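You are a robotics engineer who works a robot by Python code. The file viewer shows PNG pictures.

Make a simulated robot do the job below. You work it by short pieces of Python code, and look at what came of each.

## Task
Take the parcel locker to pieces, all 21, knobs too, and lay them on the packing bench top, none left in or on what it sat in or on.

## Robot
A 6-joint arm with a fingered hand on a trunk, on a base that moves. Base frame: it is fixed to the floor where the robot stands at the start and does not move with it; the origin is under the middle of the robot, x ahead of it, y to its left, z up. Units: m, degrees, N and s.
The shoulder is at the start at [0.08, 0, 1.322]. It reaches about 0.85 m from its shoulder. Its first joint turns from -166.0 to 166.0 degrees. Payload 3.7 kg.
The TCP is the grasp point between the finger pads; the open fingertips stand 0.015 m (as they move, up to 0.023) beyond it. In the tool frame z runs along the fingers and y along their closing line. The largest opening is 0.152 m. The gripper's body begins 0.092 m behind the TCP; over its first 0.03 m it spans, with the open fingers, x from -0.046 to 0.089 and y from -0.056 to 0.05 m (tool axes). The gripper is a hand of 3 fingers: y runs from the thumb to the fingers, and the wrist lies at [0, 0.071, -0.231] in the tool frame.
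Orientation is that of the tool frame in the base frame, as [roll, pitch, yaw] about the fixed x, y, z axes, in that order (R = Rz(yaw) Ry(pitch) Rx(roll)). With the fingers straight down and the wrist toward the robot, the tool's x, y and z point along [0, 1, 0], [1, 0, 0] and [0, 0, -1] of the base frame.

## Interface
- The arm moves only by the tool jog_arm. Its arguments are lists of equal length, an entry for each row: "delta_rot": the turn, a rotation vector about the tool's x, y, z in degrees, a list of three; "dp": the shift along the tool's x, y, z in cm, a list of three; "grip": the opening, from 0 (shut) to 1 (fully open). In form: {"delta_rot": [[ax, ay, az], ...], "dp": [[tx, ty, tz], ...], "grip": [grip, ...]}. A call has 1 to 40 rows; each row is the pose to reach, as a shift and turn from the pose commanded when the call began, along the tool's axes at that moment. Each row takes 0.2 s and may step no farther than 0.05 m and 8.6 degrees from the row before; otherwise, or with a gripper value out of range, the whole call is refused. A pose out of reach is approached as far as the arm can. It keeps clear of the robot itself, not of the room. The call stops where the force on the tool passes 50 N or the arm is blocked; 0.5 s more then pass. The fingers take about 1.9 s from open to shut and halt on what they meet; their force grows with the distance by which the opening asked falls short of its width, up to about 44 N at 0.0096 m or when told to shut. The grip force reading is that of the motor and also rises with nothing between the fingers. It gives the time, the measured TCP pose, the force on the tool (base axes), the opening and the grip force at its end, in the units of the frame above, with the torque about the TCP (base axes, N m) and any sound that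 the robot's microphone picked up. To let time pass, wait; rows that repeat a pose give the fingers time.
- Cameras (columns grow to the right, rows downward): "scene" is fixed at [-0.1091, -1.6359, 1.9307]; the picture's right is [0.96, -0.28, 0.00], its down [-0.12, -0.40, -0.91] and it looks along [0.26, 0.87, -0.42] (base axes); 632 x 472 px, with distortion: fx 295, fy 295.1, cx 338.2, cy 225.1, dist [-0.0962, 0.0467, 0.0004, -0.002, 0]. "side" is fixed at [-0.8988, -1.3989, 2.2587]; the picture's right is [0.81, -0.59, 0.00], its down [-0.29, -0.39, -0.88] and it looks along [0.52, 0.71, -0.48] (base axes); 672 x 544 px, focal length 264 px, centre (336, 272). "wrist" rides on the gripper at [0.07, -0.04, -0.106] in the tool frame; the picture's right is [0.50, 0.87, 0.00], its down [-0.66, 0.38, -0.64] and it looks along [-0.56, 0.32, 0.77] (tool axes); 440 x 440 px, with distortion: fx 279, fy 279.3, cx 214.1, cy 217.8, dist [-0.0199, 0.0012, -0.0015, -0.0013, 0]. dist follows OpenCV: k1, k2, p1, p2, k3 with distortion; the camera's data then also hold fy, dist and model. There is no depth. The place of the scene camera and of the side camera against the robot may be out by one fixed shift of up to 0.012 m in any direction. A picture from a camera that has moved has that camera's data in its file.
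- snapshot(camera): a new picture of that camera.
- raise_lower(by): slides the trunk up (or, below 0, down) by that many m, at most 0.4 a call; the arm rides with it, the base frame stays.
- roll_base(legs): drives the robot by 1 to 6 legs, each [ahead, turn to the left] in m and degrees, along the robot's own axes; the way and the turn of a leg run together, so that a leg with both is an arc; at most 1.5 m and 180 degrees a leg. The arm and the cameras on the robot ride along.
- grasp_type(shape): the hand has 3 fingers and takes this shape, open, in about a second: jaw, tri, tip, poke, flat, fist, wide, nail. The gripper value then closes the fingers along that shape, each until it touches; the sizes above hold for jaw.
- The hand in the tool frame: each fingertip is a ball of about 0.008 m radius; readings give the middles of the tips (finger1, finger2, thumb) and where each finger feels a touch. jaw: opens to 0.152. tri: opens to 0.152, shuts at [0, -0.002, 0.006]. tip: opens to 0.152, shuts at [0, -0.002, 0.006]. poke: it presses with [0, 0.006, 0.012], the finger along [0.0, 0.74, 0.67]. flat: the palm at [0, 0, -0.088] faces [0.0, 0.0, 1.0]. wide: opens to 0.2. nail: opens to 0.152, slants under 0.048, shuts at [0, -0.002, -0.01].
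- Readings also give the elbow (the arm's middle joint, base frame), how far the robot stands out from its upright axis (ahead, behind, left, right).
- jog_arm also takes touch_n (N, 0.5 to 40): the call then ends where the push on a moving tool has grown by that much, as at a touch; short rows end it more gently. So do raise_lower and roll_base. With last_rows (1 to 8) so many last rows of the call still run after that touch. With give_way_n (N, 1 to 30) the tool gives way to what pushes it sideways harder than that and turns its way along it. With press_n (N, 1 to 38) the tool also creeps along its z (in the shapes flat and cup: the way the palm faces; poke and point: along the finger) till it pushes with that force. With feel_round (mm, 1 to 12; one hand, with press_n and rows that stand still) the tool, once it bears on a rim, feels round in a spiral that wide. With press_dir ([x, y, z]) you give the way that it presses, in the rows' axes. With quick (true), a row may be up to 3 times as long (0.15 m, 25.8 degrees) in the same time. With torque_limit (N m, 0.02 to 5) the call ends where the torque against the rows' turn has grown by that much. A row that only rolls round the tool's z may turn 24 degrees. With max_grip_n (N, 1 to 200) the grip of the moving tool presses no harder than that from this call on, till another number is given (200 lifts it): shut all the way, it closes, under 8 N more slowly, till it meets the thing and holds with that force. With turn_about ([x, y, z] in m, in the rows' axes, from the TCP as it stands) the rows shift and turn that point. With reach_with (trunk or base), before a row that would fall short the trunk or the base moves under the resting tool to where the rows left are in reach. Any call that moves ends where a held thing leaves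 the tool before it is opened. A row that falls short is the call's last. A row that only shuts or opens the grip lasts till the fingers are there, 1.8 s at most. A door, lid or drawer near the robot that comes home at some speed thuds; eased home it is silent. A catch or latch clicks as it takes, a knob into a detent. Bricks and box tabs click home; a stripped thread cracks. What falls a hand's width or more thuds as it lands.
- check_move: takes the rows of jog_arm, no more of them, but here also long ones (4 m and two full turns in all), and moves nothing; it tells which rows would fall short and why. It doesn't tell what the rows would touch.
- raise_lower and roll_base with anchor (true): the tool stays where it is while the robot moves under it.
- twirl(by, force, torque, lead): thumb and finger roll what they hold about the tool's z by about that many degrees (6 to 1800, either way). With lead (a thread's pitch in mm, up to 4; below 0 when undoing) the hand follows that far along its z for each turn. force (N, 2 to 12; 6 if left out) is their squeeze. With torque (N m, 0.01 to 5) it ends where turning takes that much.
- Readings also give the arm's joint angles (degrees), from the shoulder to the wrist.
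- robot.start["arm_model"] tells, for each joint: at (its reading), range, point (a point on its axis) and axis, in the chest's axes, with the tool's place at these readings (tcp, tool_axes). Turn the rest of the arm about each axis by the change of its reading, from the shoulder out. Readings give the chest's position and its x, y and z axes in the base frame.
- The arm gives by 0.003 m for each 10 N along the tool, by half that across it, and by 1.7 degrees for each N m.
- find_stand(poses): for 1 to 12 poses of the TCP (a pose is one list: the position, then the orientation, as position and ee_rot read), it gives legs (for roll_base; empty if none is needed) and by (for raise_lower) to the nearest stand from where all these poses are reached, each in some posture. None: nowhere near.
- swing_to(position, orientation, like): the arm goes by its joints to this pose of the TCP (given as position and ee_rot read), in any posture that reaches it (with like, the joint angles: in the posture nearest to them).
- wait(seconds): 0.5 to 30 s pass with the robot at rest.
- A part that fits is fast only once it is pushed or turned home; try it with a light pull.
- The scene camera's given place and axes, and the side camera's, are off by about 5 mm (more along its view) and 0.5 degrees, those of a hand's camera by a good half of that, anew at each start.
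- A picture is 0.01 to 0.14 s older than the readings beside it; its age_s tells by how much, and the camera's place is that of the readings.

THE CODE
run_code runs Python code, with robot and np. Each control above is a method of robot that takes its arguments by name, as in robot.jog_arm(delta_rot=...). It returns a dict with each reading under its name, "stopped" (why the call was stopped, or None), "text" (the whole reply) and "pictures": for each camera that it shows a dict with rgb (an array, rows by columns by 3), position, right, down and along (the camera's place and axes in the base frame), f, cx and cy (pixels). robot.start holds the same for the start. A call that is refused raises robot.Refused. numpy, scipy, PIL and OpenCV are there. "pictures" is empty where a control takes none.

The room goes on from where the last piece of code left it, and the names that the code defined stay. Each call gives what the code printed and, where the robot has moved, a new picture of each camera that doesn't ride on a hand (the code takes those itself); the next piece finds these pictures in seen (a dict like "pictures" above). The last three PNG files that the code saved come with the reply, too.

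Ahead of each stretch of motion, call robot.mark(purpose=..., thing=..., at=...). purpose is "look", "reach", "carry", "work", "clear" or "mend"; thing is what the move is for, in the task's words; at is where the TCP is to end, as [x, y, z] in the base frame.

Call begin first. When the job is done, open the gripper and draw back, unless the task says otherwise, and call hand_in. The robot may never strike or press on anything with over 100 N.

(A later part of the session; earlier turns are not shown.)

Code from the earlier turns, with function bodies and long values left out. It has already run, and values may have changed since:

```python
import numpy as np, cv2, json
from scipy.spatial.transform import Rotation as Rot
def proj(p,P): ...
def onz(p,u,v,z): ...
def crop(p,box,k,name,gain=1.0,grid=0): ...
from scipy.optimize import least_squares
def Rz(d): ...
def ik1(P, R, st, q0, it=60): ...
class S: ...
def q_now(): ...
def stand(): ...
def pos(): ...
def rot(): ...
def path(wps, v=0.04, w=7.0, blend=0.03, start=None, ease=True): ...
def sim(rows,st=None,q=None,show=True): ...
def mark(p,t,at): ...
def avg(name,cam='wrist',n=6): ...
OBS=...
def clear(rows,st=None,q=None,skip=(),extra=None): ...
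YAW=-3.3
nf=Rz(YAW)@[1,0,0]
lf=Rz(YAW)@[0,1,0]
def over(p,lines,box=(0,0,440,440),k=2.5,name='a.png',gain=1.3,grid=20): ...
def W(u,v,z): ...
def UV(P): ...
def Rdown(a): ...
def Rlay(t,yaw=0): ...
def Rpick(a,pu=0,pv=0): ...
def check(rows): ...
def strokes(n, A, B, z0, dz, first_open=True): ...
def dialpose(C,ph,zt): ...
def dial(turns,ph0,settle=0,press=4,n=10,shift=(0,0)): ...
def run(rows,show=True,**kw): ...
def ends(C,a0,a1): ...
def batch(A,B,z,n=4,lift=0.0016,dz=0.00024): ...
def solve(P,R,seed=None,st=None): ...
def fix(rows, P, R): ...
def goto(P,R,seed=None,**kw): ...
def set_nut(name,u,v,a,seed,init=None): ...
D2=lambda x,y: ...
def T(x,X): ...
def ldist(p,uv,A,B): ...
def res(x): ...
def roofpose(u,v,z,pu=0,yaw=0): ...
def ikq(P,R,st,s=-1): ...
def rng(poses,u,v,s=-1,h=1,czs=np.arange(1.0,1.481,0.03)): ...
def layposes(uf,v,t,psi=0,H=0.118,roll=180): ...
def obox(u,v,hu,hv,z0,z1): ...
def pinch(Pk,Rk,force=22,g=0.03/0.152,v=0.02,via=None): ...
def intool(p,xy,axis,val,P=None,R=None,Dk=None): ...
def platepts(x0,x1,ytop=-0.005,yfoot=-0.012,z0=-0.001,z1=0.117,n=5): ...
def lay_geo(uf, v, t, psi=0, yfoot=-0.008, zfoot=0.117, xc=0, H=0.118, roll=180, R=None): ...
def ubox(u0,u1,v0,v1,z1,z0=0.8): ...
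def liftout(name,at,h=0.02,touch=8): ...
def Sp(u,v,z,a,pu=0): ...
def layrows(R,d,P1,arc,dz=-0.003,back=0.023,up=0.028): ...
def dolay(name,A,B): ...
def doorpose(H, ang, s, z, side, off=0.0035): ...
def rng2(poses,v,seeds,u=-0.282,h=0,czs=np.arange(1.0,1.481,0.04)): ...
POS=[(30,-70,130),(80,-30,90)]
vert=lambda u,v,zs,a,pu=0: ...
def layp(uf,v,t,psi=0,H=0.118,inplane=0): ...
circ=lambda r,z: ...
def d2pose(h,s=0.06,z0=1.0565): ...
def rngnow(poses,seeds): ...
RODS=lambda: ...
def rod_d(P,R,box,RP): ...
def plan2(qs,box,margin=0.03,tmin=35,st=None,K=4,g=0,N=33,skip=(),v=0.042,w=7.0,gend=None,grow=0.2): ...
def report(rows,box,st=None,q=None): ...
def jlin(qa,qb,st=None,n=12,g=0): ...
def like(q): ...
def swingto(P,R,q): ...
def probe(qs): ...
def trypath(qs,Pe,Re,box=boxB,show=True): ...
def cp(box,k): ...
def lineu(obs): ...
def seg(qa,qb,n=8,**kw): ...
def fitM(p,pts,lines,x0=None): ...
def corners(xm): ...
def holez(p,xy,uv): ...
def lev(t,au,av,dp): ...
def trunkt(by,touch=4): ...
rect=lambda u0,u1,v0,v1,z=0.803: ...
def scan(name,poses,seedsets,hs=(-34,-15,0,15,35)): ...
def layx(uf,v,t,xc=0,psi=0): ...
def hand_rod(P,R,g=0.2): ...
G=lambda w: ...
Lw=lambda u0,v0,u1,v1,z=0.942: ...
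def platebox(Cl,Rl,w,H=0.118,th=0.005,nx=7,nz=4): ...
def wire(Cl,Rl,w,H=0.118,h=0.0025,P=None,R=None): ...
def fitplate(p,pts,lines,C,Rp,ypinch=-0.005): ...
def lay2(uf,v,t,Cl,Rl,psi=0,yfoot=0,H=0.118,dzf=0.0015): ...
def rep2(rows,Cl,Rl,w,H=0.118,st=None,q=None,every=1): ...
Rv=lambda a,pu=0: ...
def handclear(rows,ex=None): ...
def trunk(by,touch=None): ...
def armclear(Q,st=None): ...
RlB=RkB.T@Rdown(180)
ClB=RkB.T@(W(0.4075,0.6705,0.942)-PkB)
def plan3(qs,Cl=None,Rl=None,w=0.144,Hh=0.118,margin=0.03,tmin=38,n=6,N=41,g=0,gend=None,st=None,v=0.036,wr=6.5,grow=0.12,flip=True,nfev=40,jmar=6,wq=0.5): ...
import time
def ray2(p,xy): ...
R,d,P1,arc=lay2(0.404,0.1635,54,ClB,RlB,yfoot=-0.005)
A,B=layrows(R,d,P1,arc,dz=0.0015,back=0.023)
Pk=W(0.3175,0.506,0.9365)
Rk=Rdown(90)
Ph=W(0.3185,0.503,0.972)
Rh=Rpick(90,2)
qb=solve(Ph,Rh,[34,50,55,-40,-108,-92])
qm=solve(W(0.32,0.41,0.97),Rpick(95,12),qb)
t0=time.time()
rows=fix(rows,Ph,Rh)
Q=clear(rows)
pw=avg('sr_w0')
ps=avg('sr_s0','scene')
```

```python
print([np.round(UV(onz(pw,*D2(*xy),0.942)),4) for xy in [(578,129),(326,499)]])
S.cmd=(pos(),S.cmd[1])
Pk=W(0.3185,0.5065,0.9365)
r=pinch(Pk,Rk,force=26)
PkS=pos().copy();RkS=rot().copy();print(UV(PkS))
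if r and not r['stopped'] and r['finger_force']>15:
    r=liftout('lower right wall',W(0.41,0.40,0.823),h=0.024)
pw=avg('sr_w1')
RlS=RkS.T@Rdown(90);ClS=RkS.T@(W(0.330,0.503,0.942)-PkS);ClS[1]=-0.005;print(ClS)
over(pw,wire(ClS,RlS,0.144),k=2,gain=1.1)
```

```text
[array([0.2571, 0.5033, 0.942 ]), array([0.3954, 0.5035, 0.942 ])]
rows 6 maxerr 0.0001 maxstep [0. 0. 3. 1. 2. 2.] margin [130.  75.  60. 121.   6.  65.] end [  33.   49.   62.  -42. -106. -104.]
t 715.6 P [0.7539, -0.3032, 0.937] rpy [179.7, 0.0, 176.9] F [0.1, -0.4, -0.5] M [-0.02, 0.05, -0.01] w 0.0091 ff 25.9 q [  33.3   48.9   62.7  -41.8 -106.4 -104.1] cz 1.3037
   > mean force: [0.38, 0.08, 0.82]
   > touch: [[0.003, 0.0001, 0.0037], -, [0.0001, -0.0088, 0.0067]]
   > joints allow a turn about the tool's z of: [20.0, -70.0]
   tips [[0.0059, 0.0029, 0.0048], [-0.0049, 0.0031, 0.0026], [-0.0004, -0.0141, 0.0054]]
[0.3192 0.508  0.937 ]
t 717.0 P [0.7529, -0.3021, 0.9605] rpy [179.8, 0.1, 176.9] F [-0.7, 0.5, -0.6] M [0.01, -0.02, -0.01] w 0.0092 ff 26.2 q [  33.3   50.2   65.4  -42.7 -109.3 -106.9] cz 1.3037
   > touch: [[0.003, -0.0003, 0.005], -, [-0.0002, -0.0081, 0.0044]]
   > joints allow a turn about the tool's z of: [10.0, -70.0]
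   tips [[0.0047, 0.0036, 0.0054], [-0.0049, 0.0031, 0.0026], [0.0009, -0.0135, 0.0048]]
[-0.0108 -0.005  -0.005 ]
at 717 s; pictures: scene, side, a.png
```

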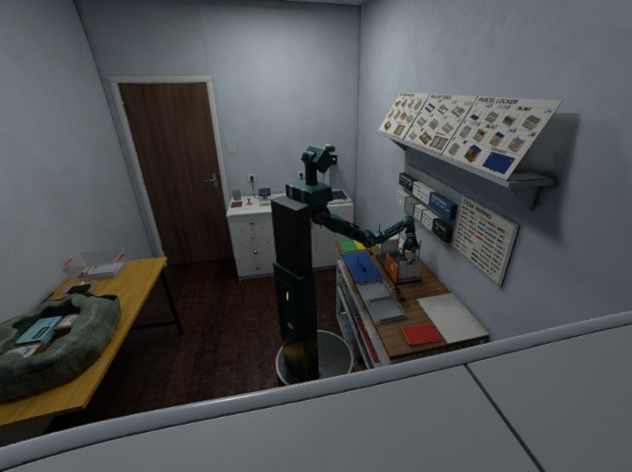

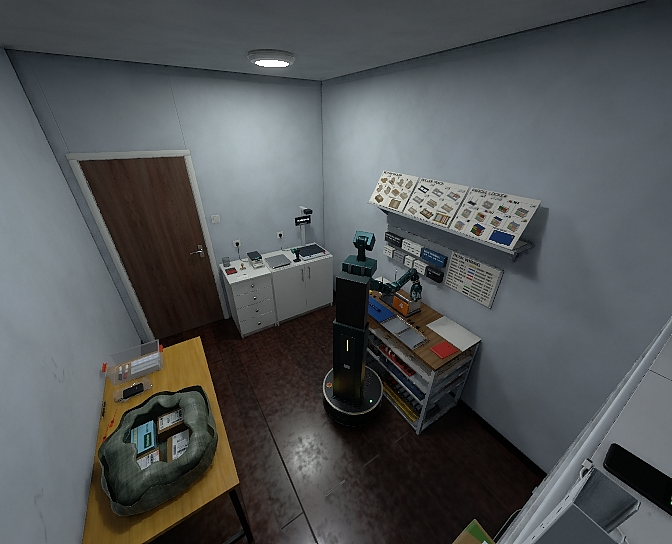

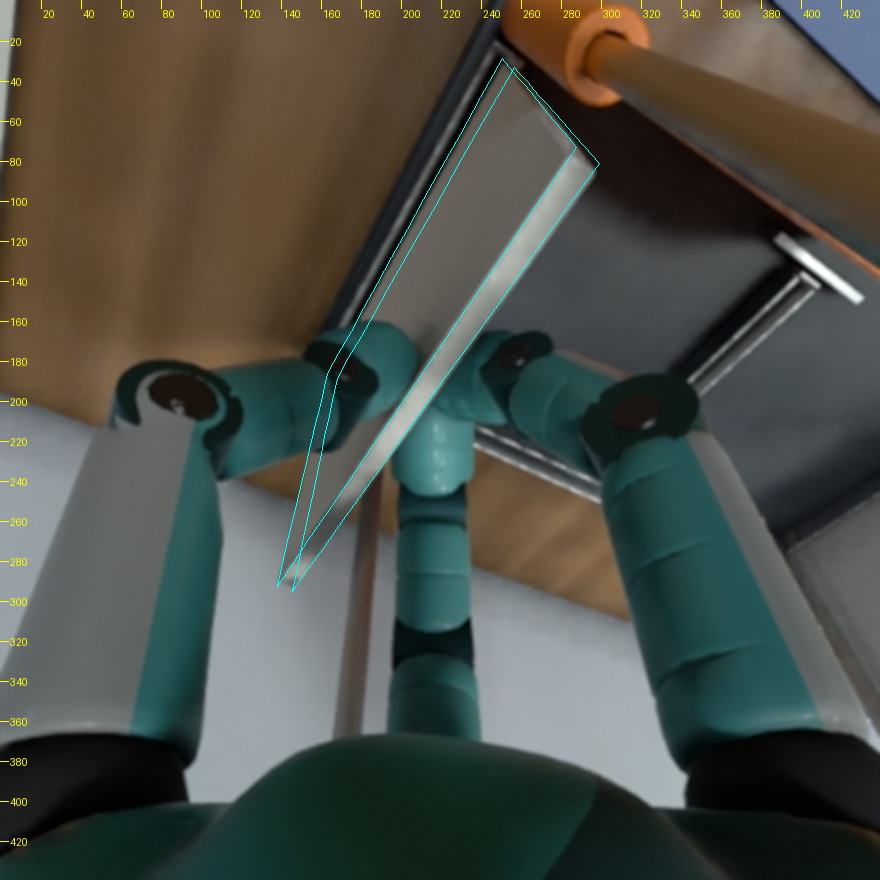

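```python
OBS.pop('Sr',None);OBS['base']=ubox(.233,.422,.492,.849,0.836)
ClS[0]=-0.0095
S.cmd=(pos(),S.cmd[1])
R,d,P1,arc=lay2(0.521,0.414,52,ClS,RlS,yfoot=-0.004)
Ppre=P1-d*0.02+[0,0,0.02]
qe=solve(Ppre,R,[56,36,45,104,-23,71]);print(UV(Ppre),qe.round(),solve(arc(1),R,qe).round())
Pout=W(0.319,0.41,0.968);qo=solve(Pout,Rpick(88,4));print(qo.round())
# try a plain joint line from the exit pose to the pre-lay pose
rows=jlin(qo,qe,n=12)
_=rep2(rows,ClS,RlS,0.144,q=qo)
```

```text
[0.4274 0.4045 0.9083] [ 55.  33.  66.  44. -30. 135.] [ 55.  32.  50.  77. -22.  99.]
[  44.   50.   67.  -40. -103. -111.]
rows 12 maxerr 0.0002 maxstep [ 1.  1.  0.  7.  6. 21.] margin [109.  76.  65. 120.  18.  37.] end [ 55.  33.  67.  44. -31. 135.]
  clearance {'bench': (-0.011, 28), 'wall': (-0.058, 412), 'boxes': (0.043, 10), 'rodRR': (0.018, 10), 'rodFR': (0.031, 12), 'base': (0.039, 412), 'd4': (0.075, 10), 'knR': (0.104, 402), 'Bup': (0.001, 60), 'Blo': (0.036, 26)}
[0.37  0.418 0.961] t69 a75 [ 45  48  67 -33 -97 -91] plate 0.033 bench
[0.415 0.422 0.967] t52 a57 [ 46  47  67 -26 -91 -70] plate 0.008 wall
[0.45  0.419 0.982] t36 a32 [ 47  46  67 -19 -85 -50] plate -0.026 wall
[0.473 0.408 0.999] t23 a8 [ 47  44  67 -12 -79 -29] plate -0.036 wall
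[0.482 0.389 1.013] t13 a350 [ 48  43  67  -5 -73  -8] plate -0.049 wall
[0.48  0.366 1.017] t9 a336 [ 49  42  67   2 -67  12] plate -0.058 wall
[0.469 0.345 1.007] t11 a320 [ 50  40  67   9 -61  33] plate -0.047 wall
[0.454 0.332 0.986] t18 a296 [ 51  39  67  16 -55  53] plate -0.024 wall
[0.44  0.332 0.957] t29 a253 [ 52  37  67  23 -49  74] plate 0.004 wall
[0.429 0.347 0.929] t42 a211 [ 53  36  67  30 -43  94] plate -0.005 bench
[0.425 0.373 0.911] t52 a191 [ 54  35  67  37 -37 115] plate -0.011 bench
[0.427 0.404 0.908] t52 a180 [ 55  33  67  44 -31 135] plate 0.018 Bup
at 717 s; pictures: none, as the robot has not moved
```

```python
vias=[qo];q=qo
for a,P,pu in((45,W(0.29,0.36,0.975),12),(0,W(0.28,0.34,0.975),18),(-45,W(0.29,0.34,0.975),15),(-90,W(0.31,0.35,0.97),10),(-135,W(0.35,0.37,0.955),15),(-165,W(0.39,0.39,0.93),28)):
    q,e=ik1(P,Rpick(a,pu),stand(),q+[0,0,0,0,0,30]);print(a,q.round(),round(e,4));vias.append(q)
t0=time.time()
rows,QQ=plan3([q_now()]+vias+[qe],ClS,RlS,0.144,margin=0.03,tmin=62,n=7,N=37,nfev=20,v=0.036,wr=8.0,grow=0.2)
print(time.time()-t0)
rows=fix(rows,Ppre,R)
Q=rep2(rows,ClS,RlS,0.144);armclear(Q);print(len(rows),check(rows))
```

```text
45 [  52.   51.   67.  -37. -115.  -79.] 0.0353
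0 [  59.   55.   66.  -14. -115.  -34.] 0.1465
-45 [  64.   60.   50.   22. -115.   23.] 0.1224
-90 [  65.   59.   47.   43. -115.   71.] 0.0001
-135 [ 63.  47.  66.  45. -86. 110.] 0.0
-165 [ 59.  35.  74.  41. -55. 130.] 0.0
cost 0.352
55.6404550075531
rows 37 maxerr 0.0000 maxstep [ 3.  3.  3.  5. 10.  8.] margin [105.  61.  33. 118.   6.  37.] end [ 55.  33.  66.  44. -30. 135.]
  clearance {'bench': (0.021, 28), 'wall': (0.047, 292), 'boxes': (0.031, 10), 'rodRR': (0.017, 9), 'rodFR': (0.011, 405), 'base': (0.014, 412), 'd4': (0.008, 407), 'M': (0.079, 404), 'knR': (0.034, 404), 'Bup': (0.018, 412), 'nutR': (0.108, 19), 'Blo': (0.029, 20)}
[0.322 0.493 0.963] t87 a86 [  34   51   62  -45 -109 -103] plate 0.008 d4
[0.329 0.468 0.963] t86 a79 [  36   53   59  -46 -109  -97] plate 0.024 base
[0.336 0.45  0.96 ] t83 a72 [  39   53   57  -43 -109  -90] plate 0.029 base
[0.342 0.437 0.956] t80 a65 [  42   54   57  -39 -109  -84] plate 0.031 base
[0.348 0.426 0.953] t76 a59 [  44   54   56  -34 -109  -78] plate 0.031 bench
[0.354 0.417 0.951] t72 a51 [  46   54   55  -30 -109  -71] plate 0.029 bench
[0.36  0.408 0.948] t69 a44 [  48   55   53  -25 -109  -64] plate 0.029 bench
[0.365 0.401 0.946] t66 a36 [  49   56   51  -22 -109  -57] plate 0.029 bench
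[0.369 0.394 0.944] t64 a29 [  50   57   48  -18 -109  -50] plate 0.029 bench
[0.372 0.389 0.941] t63 a21 [  51   58   45  -15 -109  -42] plate 0.029 bench
[0.374 0.384 0.939] t62 a13 [  52   59   41  -12 -109  -34] plate 0.029 bench
[0.376 0.381 0.938] t62 a5 [  52   61   39   -9 -109  -26] plate 0.030 bench
[0.377 0.378 0.937] t62 a358 [  52   61   37   -6 -109  -18] plate 0.031 Blo
[0.379 0.376 0.938] t61 a350 [  53   62   35   -2 -109  -10] plate 0.030 Blo
[0.379 0.374 0.94 ] t61 a342 [  53   63   35    1 -109   -2] plate 0.030 Blo
[0.38  0.372 0.942] t62 a335 [  53   63   35    5 -109    6] plate 0.029 Blo
[0.38  0.371 0.945] t62 a327 [  54   63   35    8 -109   14] plate 0.029 Blo
[0.379 0.371 0.948] t63 a320 [  54   63   36   12 -109   22] plate 0.029 Blo
[0.378 0.371 0.952] t63 a312 [  54   62   38   16 -109   30] plate 0.029 Blo
[0.376 0.371 0.956] t65 a304 [  55   62   40   20 -109   38] plate 0.029 Blo
[0.375 0.372 0.96 ] t66 a296 [  56   61   42   24 -108   46] plate 0.030 Blo
[0.374 0.373 0.963] t67 a289 [  56   60   45   28 -107   53] plate 0.030 Blo
[0.374 0.374 0.966] t67 a281 [  57   59   48   31 -105   61] plate 0.032 Blo
[0.377 0.375 0.967] t68 a273 [  57   57   51   34 -102   68] plate 0.034 bench
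[0.38  0.376 0.967] t68 a264 [ 58  56  53  37 -99  75] plate 0.033 bench
[0.384 0.377 0.967] t68 a256 [ 58  54  55  39 -94  81] plate 0.032 bench
[0.388 0.378 0.966] t68 a248 [ 58  53  57  40 -90  87] plate 0.031 bench
[0.393 0.379 0.965] t68 a239 [ 58  51  59  41 -85  93] plate 0.030 bench
[0.397 0.38  0.963] t68 a231 [ 58  49  61  42 -80  99] plate 0.029 bench
[0.4   0.381 0.96 ] t67 a223 [ 59  48  62  43 -75 104] plate 0.029 bench
[0.404 0.383 0.956] t67 a216 [ 59  46  63  44 -70 110] plate 0.030 bench
[0.407 0.385 0.951] t66 a209 [ 59  45  64  44 -65 116] plate 0.030 bench
[0.411 0.388 0.945] t64 a202 [ 58  43  65  44 -59 121] plate 0.029 base
[0.416 0.392 0.937] t62 a195 [ 58  41  65  44 -53 127] plate 0.029 base
[0.422 0.397 0.926] t58 a189 [ 57  38  66  44 -45 131] plate 0.027 bench
[0.426 0.402 0.914] t54 a183 [ 55  35  66  44 -35 134] plate 0.021 Bup
[0.427 0.404 0.908] t52 a180 [ 55  33  66  44 -30 135] plate 0.018 Bup
  arm {'rodRR': (0.065, 17), 'rodFR': (0.042, 16)}
37 True
at 717 s; pictures: scene, side
```

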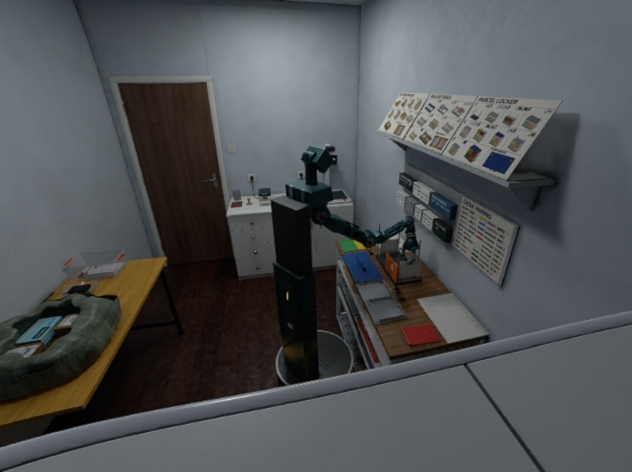

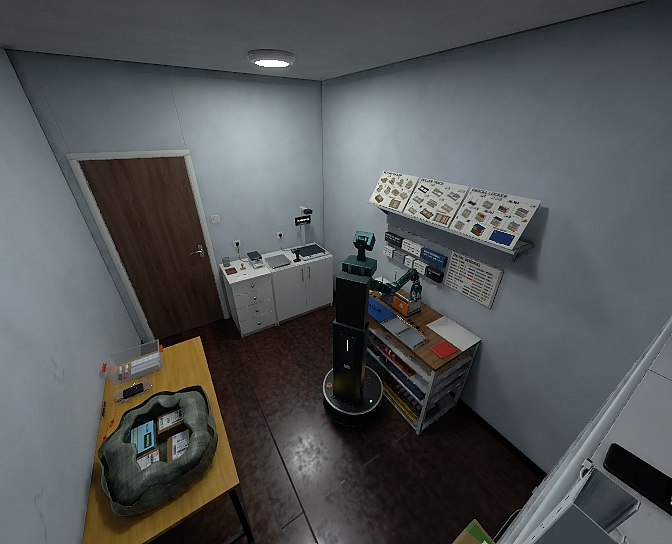

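```python
P0,R0=S.cmd
rows2=[(P0-lf*0.006+nf*0.001+[0,0,0.0015],R0,0)]+rows
mark('carry','lower right wall',arc(1))
if check(rows2):
    r=run(rows2);print(r['fingertips'])
pw=avg('sr_w2')
over(pw,wire(ClS,RlS,0.144)+[rect(.424,.542,-.007,.333,0.805),rect(.424,.542,.342,.486,0.80),[W(.544,0.1,.8),W(.544,0.9,.8)]],k=2,gain=1.1)
print(S.cmd[0]-pos())
```

```text
t 725.1 P [0.8585, -0.4139, 0.9085] rpy [-142.3, -0.1, -93.2] F [0.0, -0.9, -1.2] M [0.01, 0.01, 0.01] w 0.0091 ff 25.9 q [ 54.5  33.6  66.2  44.  -30.5 135.5] cz 1.3038
   > touch: [-, -, [0.0001, -0.0077, 0.0049]]
   > joints allow a turn about the tool's z of: [10.0, -100.0]
[[0.0056, 0.0029, 0.0038], [-0.0054, 0.0027, 0.0031], [0.0009, -0.0135, 0.0048]]
[-0.0026  0.0011 -0.0002]
at 725 s; pictures: scene, side, a.png
```

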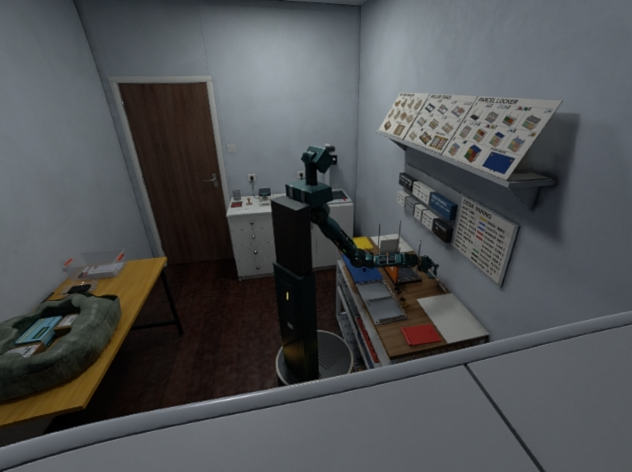

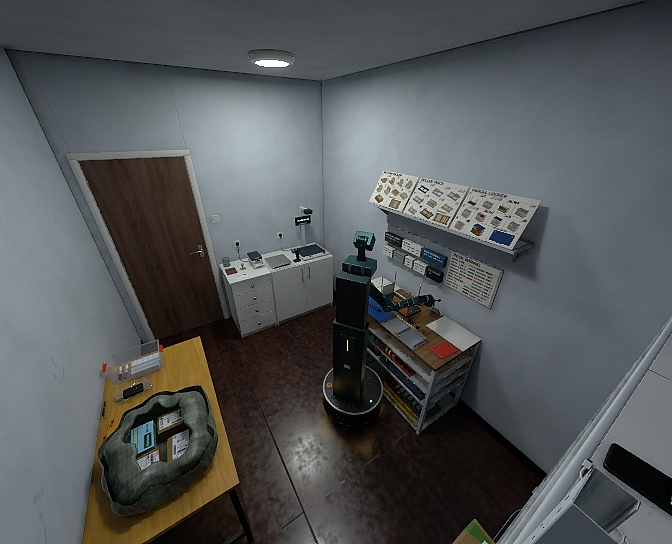

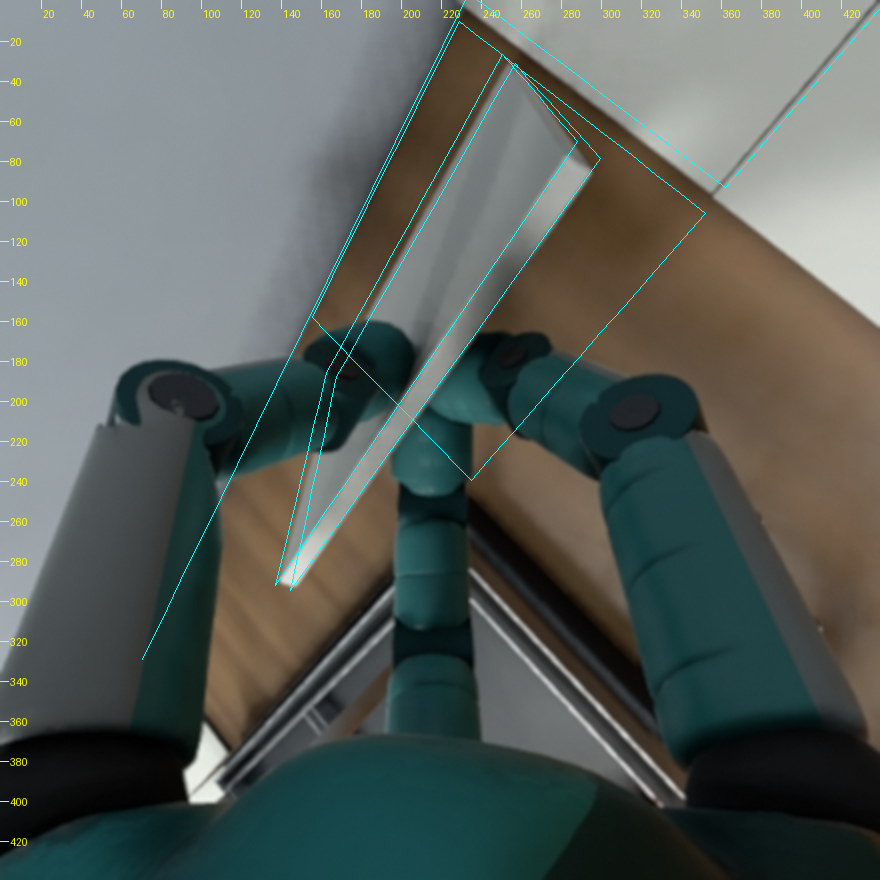

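```python
print([np.round(UV(onz(pw,*D2(*xy),0.805)),4) for xy in [(462,8),(712,196),(878,327)]])
OBS['Blo']=ubox(.305,.423,-.003,.338,0.805);OBS['Bup']=ubox(.424,.542,-.003,.338,0.805)
S.cmd=(pos(),S.cmd[1])
R,d,P1,arc=lay2(0.523,0.417,52,ClS,RlS,yfoot=-0.004)
A,B=layrows(R,d,P1,arc,dz=0.0015,back=0.023)
handclear(A+B)
Q,e=sim(A+B);armclear(Q)
r=dolay('lower right wall',A,B)
pw=avg('sr_w3')
over(pw,[rect(.424,.542,-.003,.338,0.805),rect(.424,.542,.345,.489,0.805),[W(.544,0.1,.8),W(.544,0.9,.8)]],k=2,gain=1.0)
```

```text
[array([0.5402, 0.3378, 0.805 ]), array([0.4254, 0.337 , 0.805 ]), array([0.3616, 0.3372, 0.805 ])]
  hand {'bench': (0.004, 3), 'rodFR': (0.045, 12), 'base': (0.041, 4), 'd4': (0.048, 12), 'Bup': (0.045, 0), 'Blo': (0.04, 1)}
rows 13 maxerr 0.0002 maxstep [1. 2. 6. 8. 3. 8.] margin [107.  86.  48.  87.  76.  41.] end [ 57.  24.  71.  53. -29. 125.]
  arm {'rodFR': (0.032, 15), 'd4': (0.045, 17)}
rows 13 maxerr 0.0002 maxstep [1. 2. 6. 8. 3. 8.] margin [107.  86.  48.  87.  76.  41.] end [ 57.  24.  71.  53. -29. 125.]
  clearance {'bench': (0.004, 3), 'wall': (0.076, 6), 'boxes': (0.095, 10), 'rodRR': (0.062, 9), 'rodFR': (0.045, 12), 'base': (0.041, 4), 'd4': (0.048, 12), 'M': (0.101, 12), 'knR': (0.071, 9), 'Bup': (0.045, 0), 'nutR': (0.114, 9), 'Blo': (0.04, 1)}
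t 727.4 P [0.8415, -0.4087, 0.8243] rpy [-142.3, -0.1, -93.2] F [0.7, 0.2, -0.7] M [-0.03, 0.0, 0.0] w 0.027 ff 0.1 q [ 54.8  32.1  50.4  75.5 -21.7 100.7] cz 1.3038
   > joints allow a turn about the tool's z of: [10.0, -60.0]
t 728.9 P [0.8034, -0.4068, 0.8509] rpy [-142.3, -0.1, -93.1] F [-0.4, -1.0, -0.2] M [-0.03, 0.0, 0.0] w 0.0271 ff 0.1 q [ 56.7  23.3  71.6  53.2 -29.  125.2] cz 1.3037
   > joints allow a turn about the tool's z of: [10.0, -320.0]
at 729 s; pictures: scene, side, a.png
```

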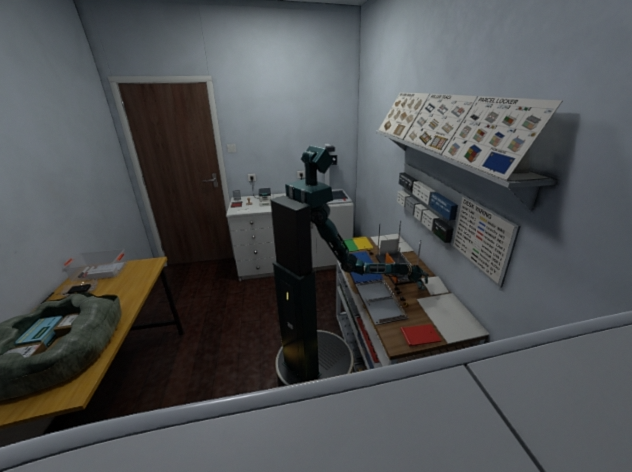

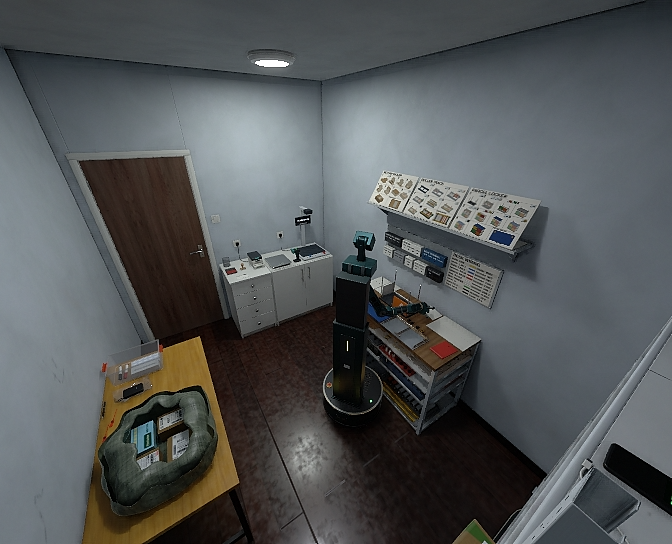

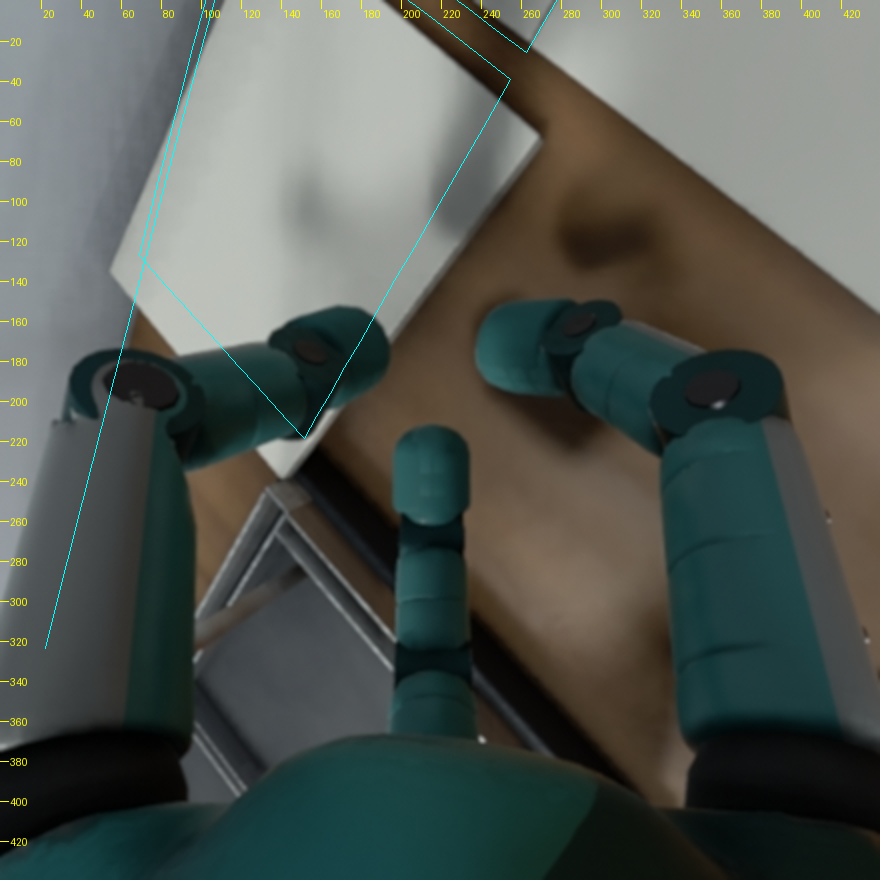

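```python
crop(pw,(40,0,290,290),3.4,'a.png',1.3,grid=20)
ps=avg('sr_s3','scene');crop(ps,(405,262,465,312),16,'b.png',1.5,grid=10)
for xy in [(540,134),(110,270),(283,474),(383,0),(223,0)]:
    print(xy,np.round(UV(onz(pw,*D2(*xy),0.805)),4),np.round(UV(onz(pw,*D2(*xy),0.83)),4))
```

```text
(540, 134) [0.4086 0.3506 0.805 ] [0.3978 0.3484 0.83  ]
(110, 270) [0.5589 0.5096 0.805 ] [0.5239 0.4817 0.83  ]
(283, 474) [0.4243 0.5126 0.805 ] [0.411  0.4842 0.83  ]
(383, 0) [0.4721 0.3489 0.805 ] [0.4511 0.3469 0.83  ]
(223, 0) [0.5338 0.3786 0.805 ] [0.5029 0.3718 0.83  ]
at 729 s; pictures: a.png, b.png
```

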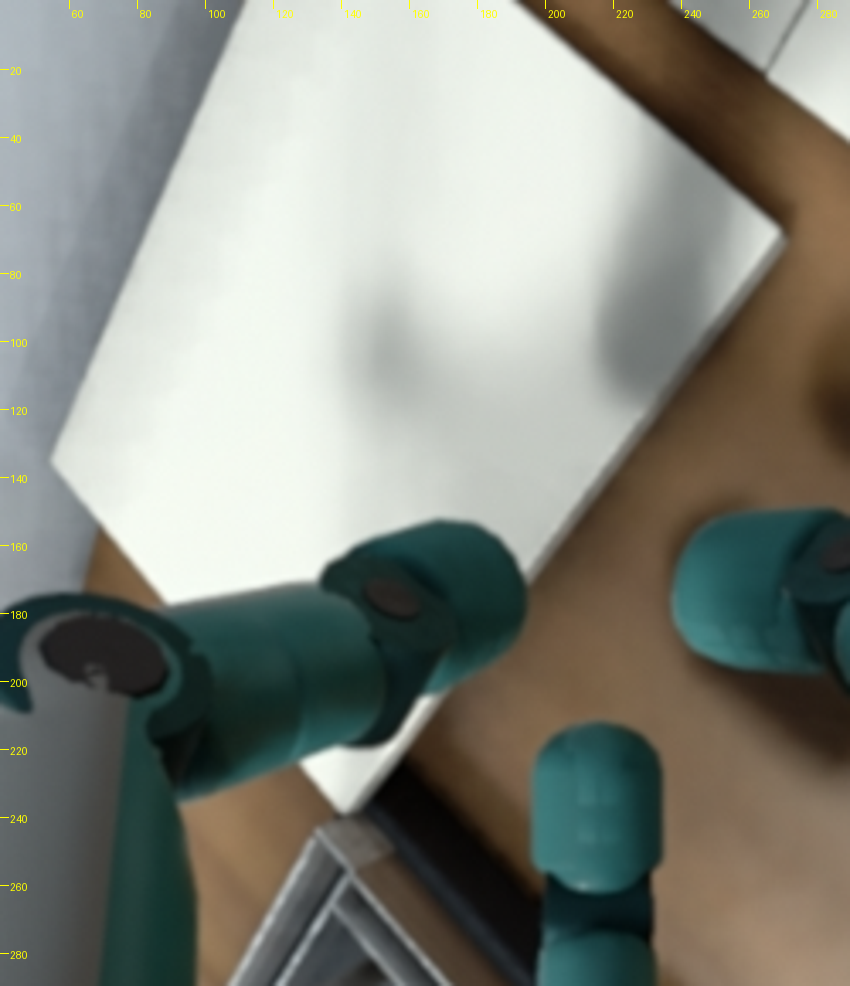

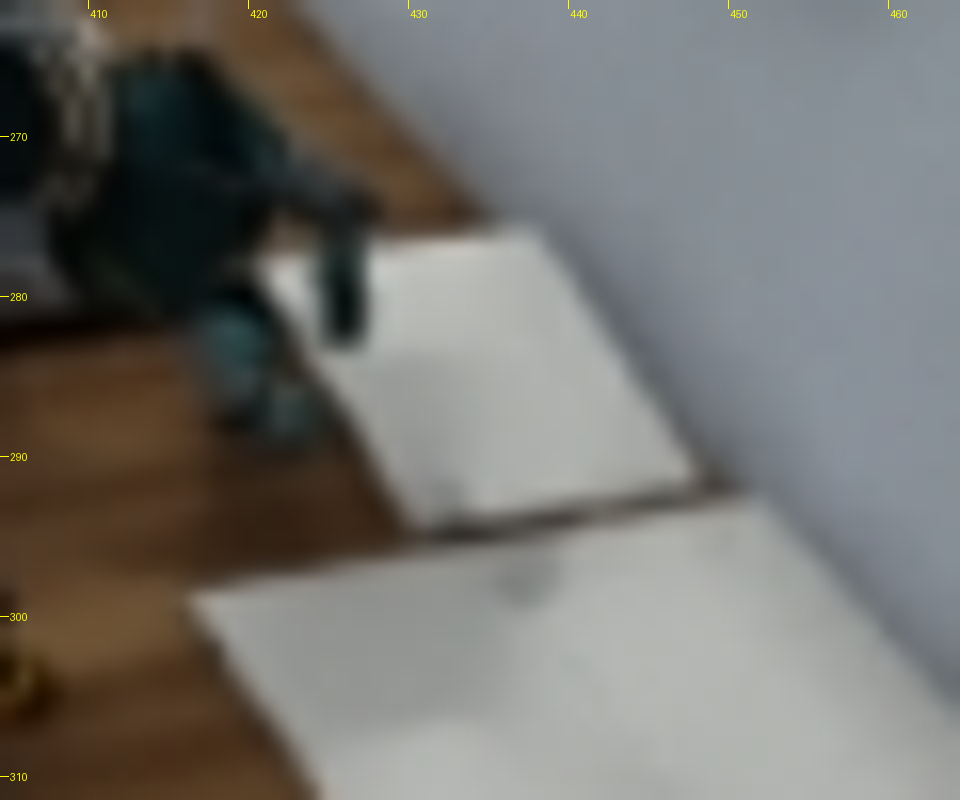

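```python
p=pw
def TS(x,X): return np.array(X,float)@(Rz(YAW)@Rot.from_rotvec(x[3:6]).as_matrix()).T+W(*x[:3])
def resS(x):
    wv=x[6]/2;hu=0.059
    e=[]
    for X,uv in (([-hu,-wv,0],(540,134)),([-hu,wv,0],(281,472)),([hu,wv,0],(110,270))):e+=list(proj(p,TS(x,X))[0]-D2(*uv))
    for L,uv in (([[-hu,-wv,0],[hu,-wv,0]],(383,0)),([[hu,-wv,0],[hu,wv,0]],(223,0))):
        A_,B_=TS(x,L);e.append(ldist(p,D2(*uv),A_,B_))
    zs=TS(x,[[hu,-wv,-0.005]])[0][2]
    return np.r_[e,(zs-0.8)/0.0005,(x[6]-0.143)/0.002]
f=least_squares(resS,[0.47,0.42,0.815,0.1,0,0,0.143]);x=f.x;print(x.round(4),np.degrees(x[3:6]).round(1),f.fun.round(1))
wv=x[6]/2
print(np.round([UV(X) for X in TS(x,[[-.059,-wv,0],[-.059,wv,0],[.059,wv,0],[.059,-wv,0]])],4))
print('base rail corner',[np.round(UV(onz(p,*D2(*xy),z)),4) for xy,z in [((266,488),0.836),((266,488),0.83),((215,580),0.836),((215,580),0.83),((320,447),0.80),((560,700),0.80),((296,478),0.818),((296,478),0.824)]])
```

```text
[ 0.4715  0.4198  0.8135  0.131  -0.0167 -0.041   0.1437] [ 7.5 -1.  -2.4] [-0.8  0.1  0.8  1.  -0.3 -0.7 -0.7  0.  -0.2  0.4]
[[0.4097 0.3511 0.8032]
 [0.4154 0.4935 0.822 ]
 [0.5333 0.4885 0.8237]
 [0.5276 0.3461 0.8049]]
base rail corner [array([0.411, 0.489, 0.836]), array([0.4143, 0.4964, 0.83  ]), array([0.4109, 0.5529, 0.836 ]), array([0.4142, 0.5634, 0.83  ]), array([0.4184, 0.4905, 0.8   ]), array([0.285 , 0.4875, 0.8   ]), array([0.4117, 0.4938, 0.818 ]), array([0.4087, 0.4872, 0.824 ])]
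at 729 s; pictures: none, as the robot has not moved
```

```python
S.cmd=(pos(),S.cmd[1]);R=S.cmd[1];g=S.grip
mark('mend','lower right wall',W(0.4215,0.418,0.823))
rows=path([(W(0.388,0.418,0.829),R,g),(W(0.399,0.418,0.8232),R,g)],v=0.02,blend=0.008)+[(W(u,0.418,0.8232),R,g) for u in(0.406,0.412,0.417,0.4212)]
handclear(rows)
if check(rows):
    r=run(rows,touch_n=7);print(UV(pos()))
pw=avg('sr_w4')
over(pw,[rect(.424,.542,-.003,.338,0.805),rect(.425,.543,.348,.492,0.805),[W(.544,0.1,.8),W(.544,0.9,.8)]],k=2,gain=1.2)
ps=avg('sr_s4','scene');crop(ps,(405,262,465,312),16,'b.png',1.5,grid=10)
```

```text
hand {'bench': (0.003, 3), 'rodFR': (0.036, 12), 'base': (0.03, 4), 'd4': (0.036, 12), 'Blo': (0.047, 1)}
t 731.8 P [0.8499, -0.3979, 0.8263] rpy [-142.3, -0.1, -93.1] F [-0.1, 0.2, -0.3] M [-0.02, 0.0, 0.04] w 0.0274 ff 0.1 q [ 53.3  33.   49.3  75.3 -20.2 101.1] cz 1.3037
   > touch: [-, [-0.0209, 0.0056, 0.0132], -]
   > joints allow a turn about the tool's z of: [10.0, -60.0]
[0.4205 0.419  0.8263]
at 732 s; pictures: scene, side, a.png, b.png
```

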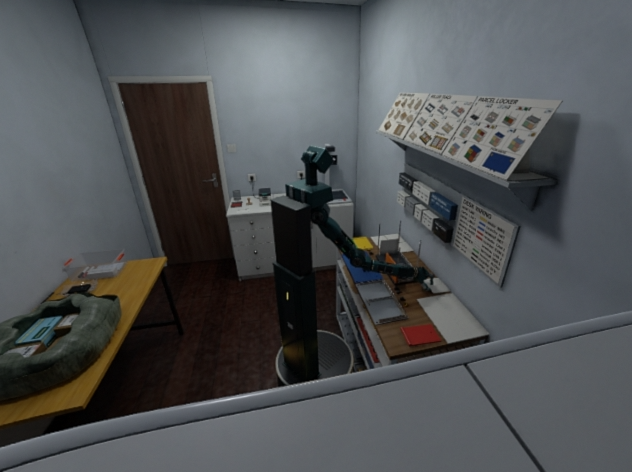

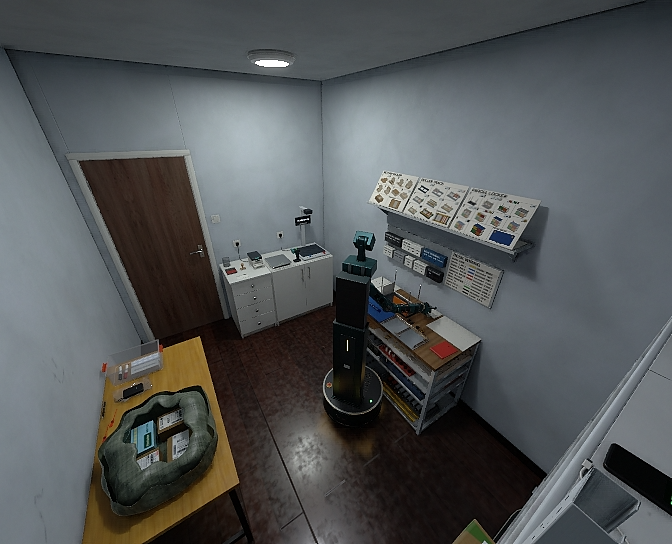

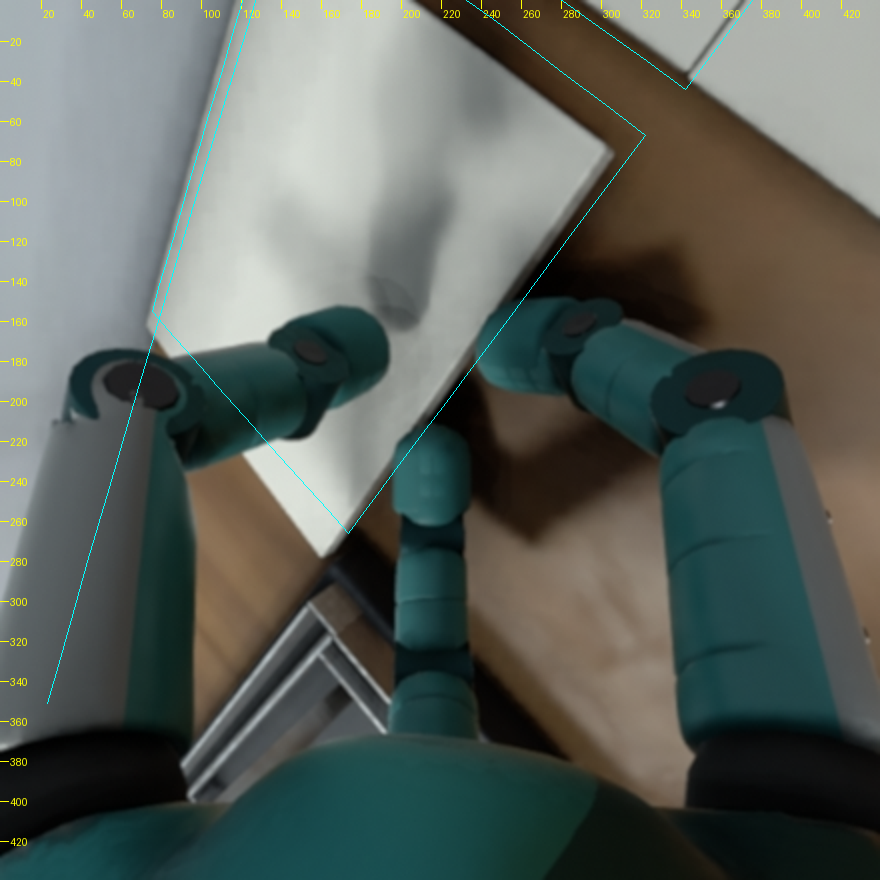

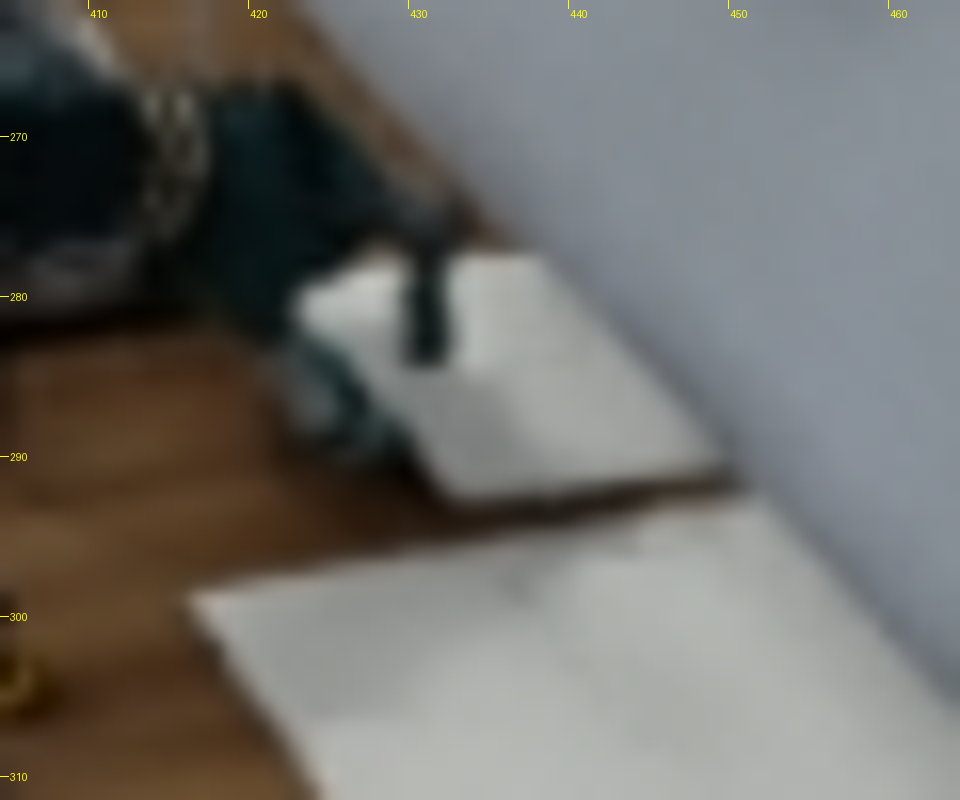

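```python
p=pw
def resS(x):
    wv=x[6]/2;hu=0.059
    e=[]
    for X,uv in (([-hu,-wv,0],(610,150)),([-hu,wv,0],(323,558)),([hu,wv,0],(146,323))):e+=list(proj(p,TS(x,X))[0]-D2(*uv))
    for L,uv in (([[-hu,-wv,0],[hu,-wv,0]],(412,0)),([[hu,-wv,0],[hu,wv,0]],(237,0))):
        A_,B_=TS(x,L);e.append(ldist(p,D2(*uv),A_,B_))
    return np.r_[e,(x[6]-0.1437)/0.001]
f=least_squares(resS,[0.48,0.42,0.805,0.0,0,0,0.143]);x=f.x;print(x.round(4),np.degrees(x[3:6]).round(1),f.fun.round(1))
wv=x[6]/2
print(np.round([UV(X) for X in TS(x,[[-.059,-wv,0],[-.059,wv,0],[.059,wv,0],[.059,-wv,0]])],4))
print([np.round(UV(onz(p,*D2(*xy),0.805)),4) for xy in [(610,150),(323,558),(146,323),(412,0),(237,0)]])
print(S.cmd[0]-pos())
```

```text
[ 0.4836  0.4254  0.8118 -0.0038  0.0821  0.0086  0.143 ] [-0.2  4.7  0.5] [ 0.1  0.2 -0.5 -0.7  0.3  1.  -0.6 -0.2 -0.7]
[[0.4255 0.3534 0.8169]
 [0.4242 0.4964 0.8164]
 [0.5418 0.4974 0.8068]
 [0.5431 0.3544 0.8072]]
[array([0.4293, 0.3539, 0.805 ]), array([0.427 , 0.5107, 0.805 ]), array([0.5445, 0.4989, 0.805 ]), array([0.4906, 0.3546, 0.805 ]), array([0.5452, 0.3809, 0.805 ])]
[ 0.0007 -0.001  -0.0031]
at 732 s; pictures: none, as the robot has not moved
```

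```python
P0,R=S.cmd;g=S.grip
rows=[(P0-nf*0.004,R,g),(P0-nf*0.010,R,g),(P0-nf*0.018+[0,0,0.001],R,g),(P0-nf*0.027+[0,0,0.011],R,g),(P0-nf*0.032+[0,0,0.03],R,g)]
mark('clear','lower right wall',rows[-1][0])
r=run(rows)
pw=avg('sr_w5')
over(pw,[rect(.424,.542,-.003,.338,0.805),rect(.4255,.5435,.353,.497,0.805)],k=2,gain=1.2)
```

```text
t 733.2 P [0.8188, -0.3973, 0.8552] rpy [-142.3, -0.1, -93.1] F [0.6, 0.4, 0.6] M [-0.01, 0.06, -0.03] w 0.0275 ff 0.2 q [ 54.6  25.4  69.3  51.1 -27.1 127.3] cz 1.3037
   > joints allow a turn about the tool's z of: [10.0, -330.0]
at 733 s; pictures: scene, side, a.png
```

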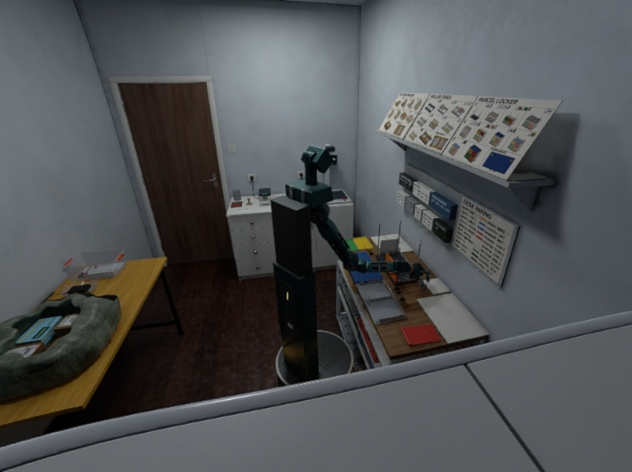

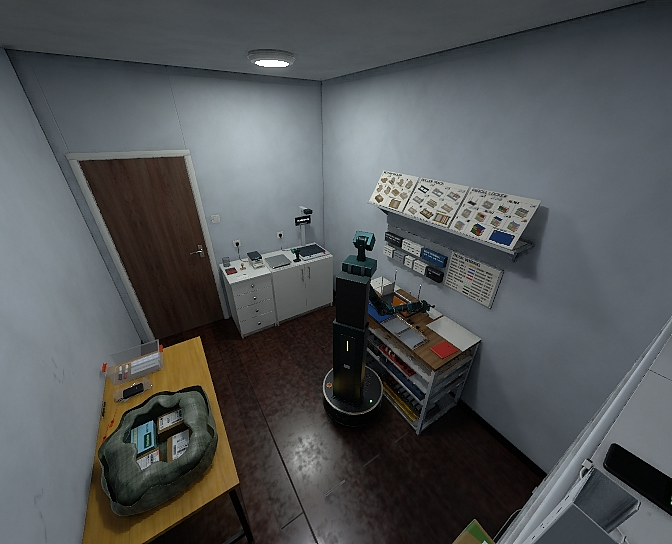

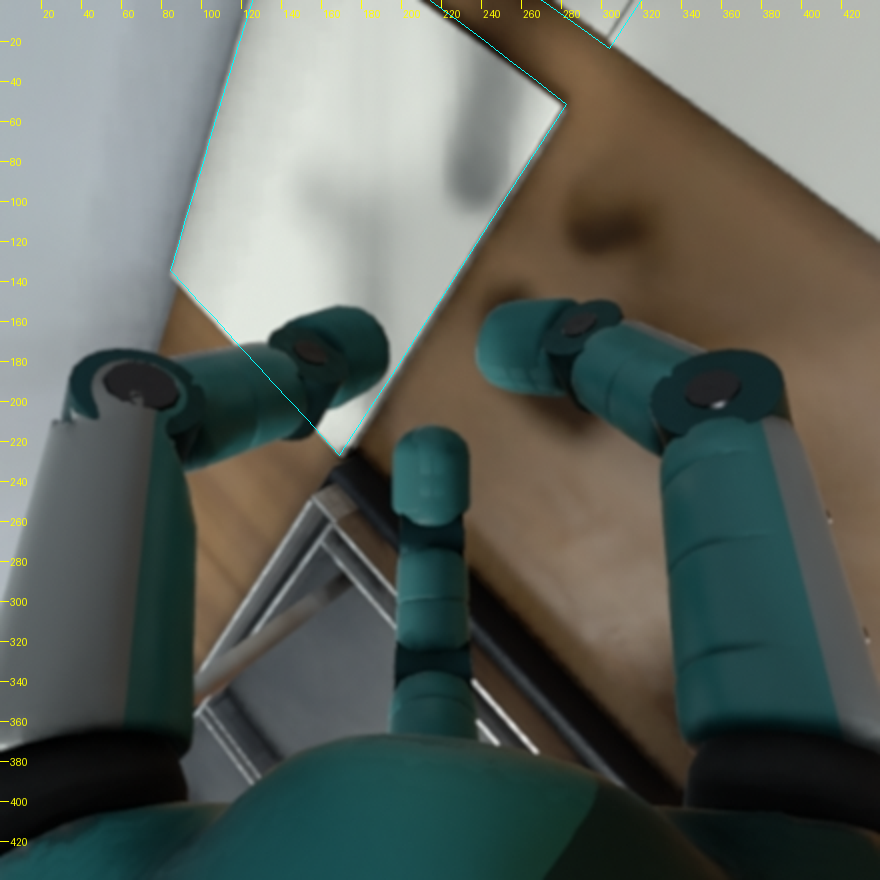

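```python
OBS['Sr_l']=ubox(.4255,.5435,.353,.497,0.805);OBS['base']=ubox(.233,.421,.488,.849,0.836)
ClL=np.array([0.013,-0.005,-0.005]);RlL=np.eye(3)
for psi in(90,84,78):
  for t in(50,55,60,65):
    R,d,P1,arc=lay2(0.345,0.466,t,ClL,RlL,psi=psi,yfoot=-0.004)
    print(psi,t,np.round(UV(arc(1)),3),rngnow([(P1-d*0.02+[0,0,0.02],R),(P1,R),(arc(1)+[0,0,0.005],R),(arc(1)-d*0.037+[0,0,0.033],R)],POS))
print([np.round(UV(onz(pw,*D2(*xy),0.80)),4) for xy in [(358,450),(480,580),(680,795)]])
```

```text
90 50 [0.332 0.358 0.824] -
90 55 [0.332 0.358 0.824] -
90 60 [0.332 0.357 0.824] -
90 65 [0.332 0.357 0.824] -
84 50 [0.321 0.359 0.824] -
84 55 [0.321 0.359 0.824] -
84 60 [0.321 0.359 0.824] -
84 65 [0.321 0.359 0.824] -
78 50 [0.31  0.363 0.824] -
78 55 [0.31  0.363 0.824] -
78 60 [0.31  0.363 0.824] -
78 65 [0.31  0.362 0.824] -
[array([0.4221, 0.4923, 0.8   ]), array([0.3516, 0.4919, 0.8   ]), array([0.2518, 0.4922, 0.8   ])]
at 733 s; pictures: none, as the robot has not moved
```

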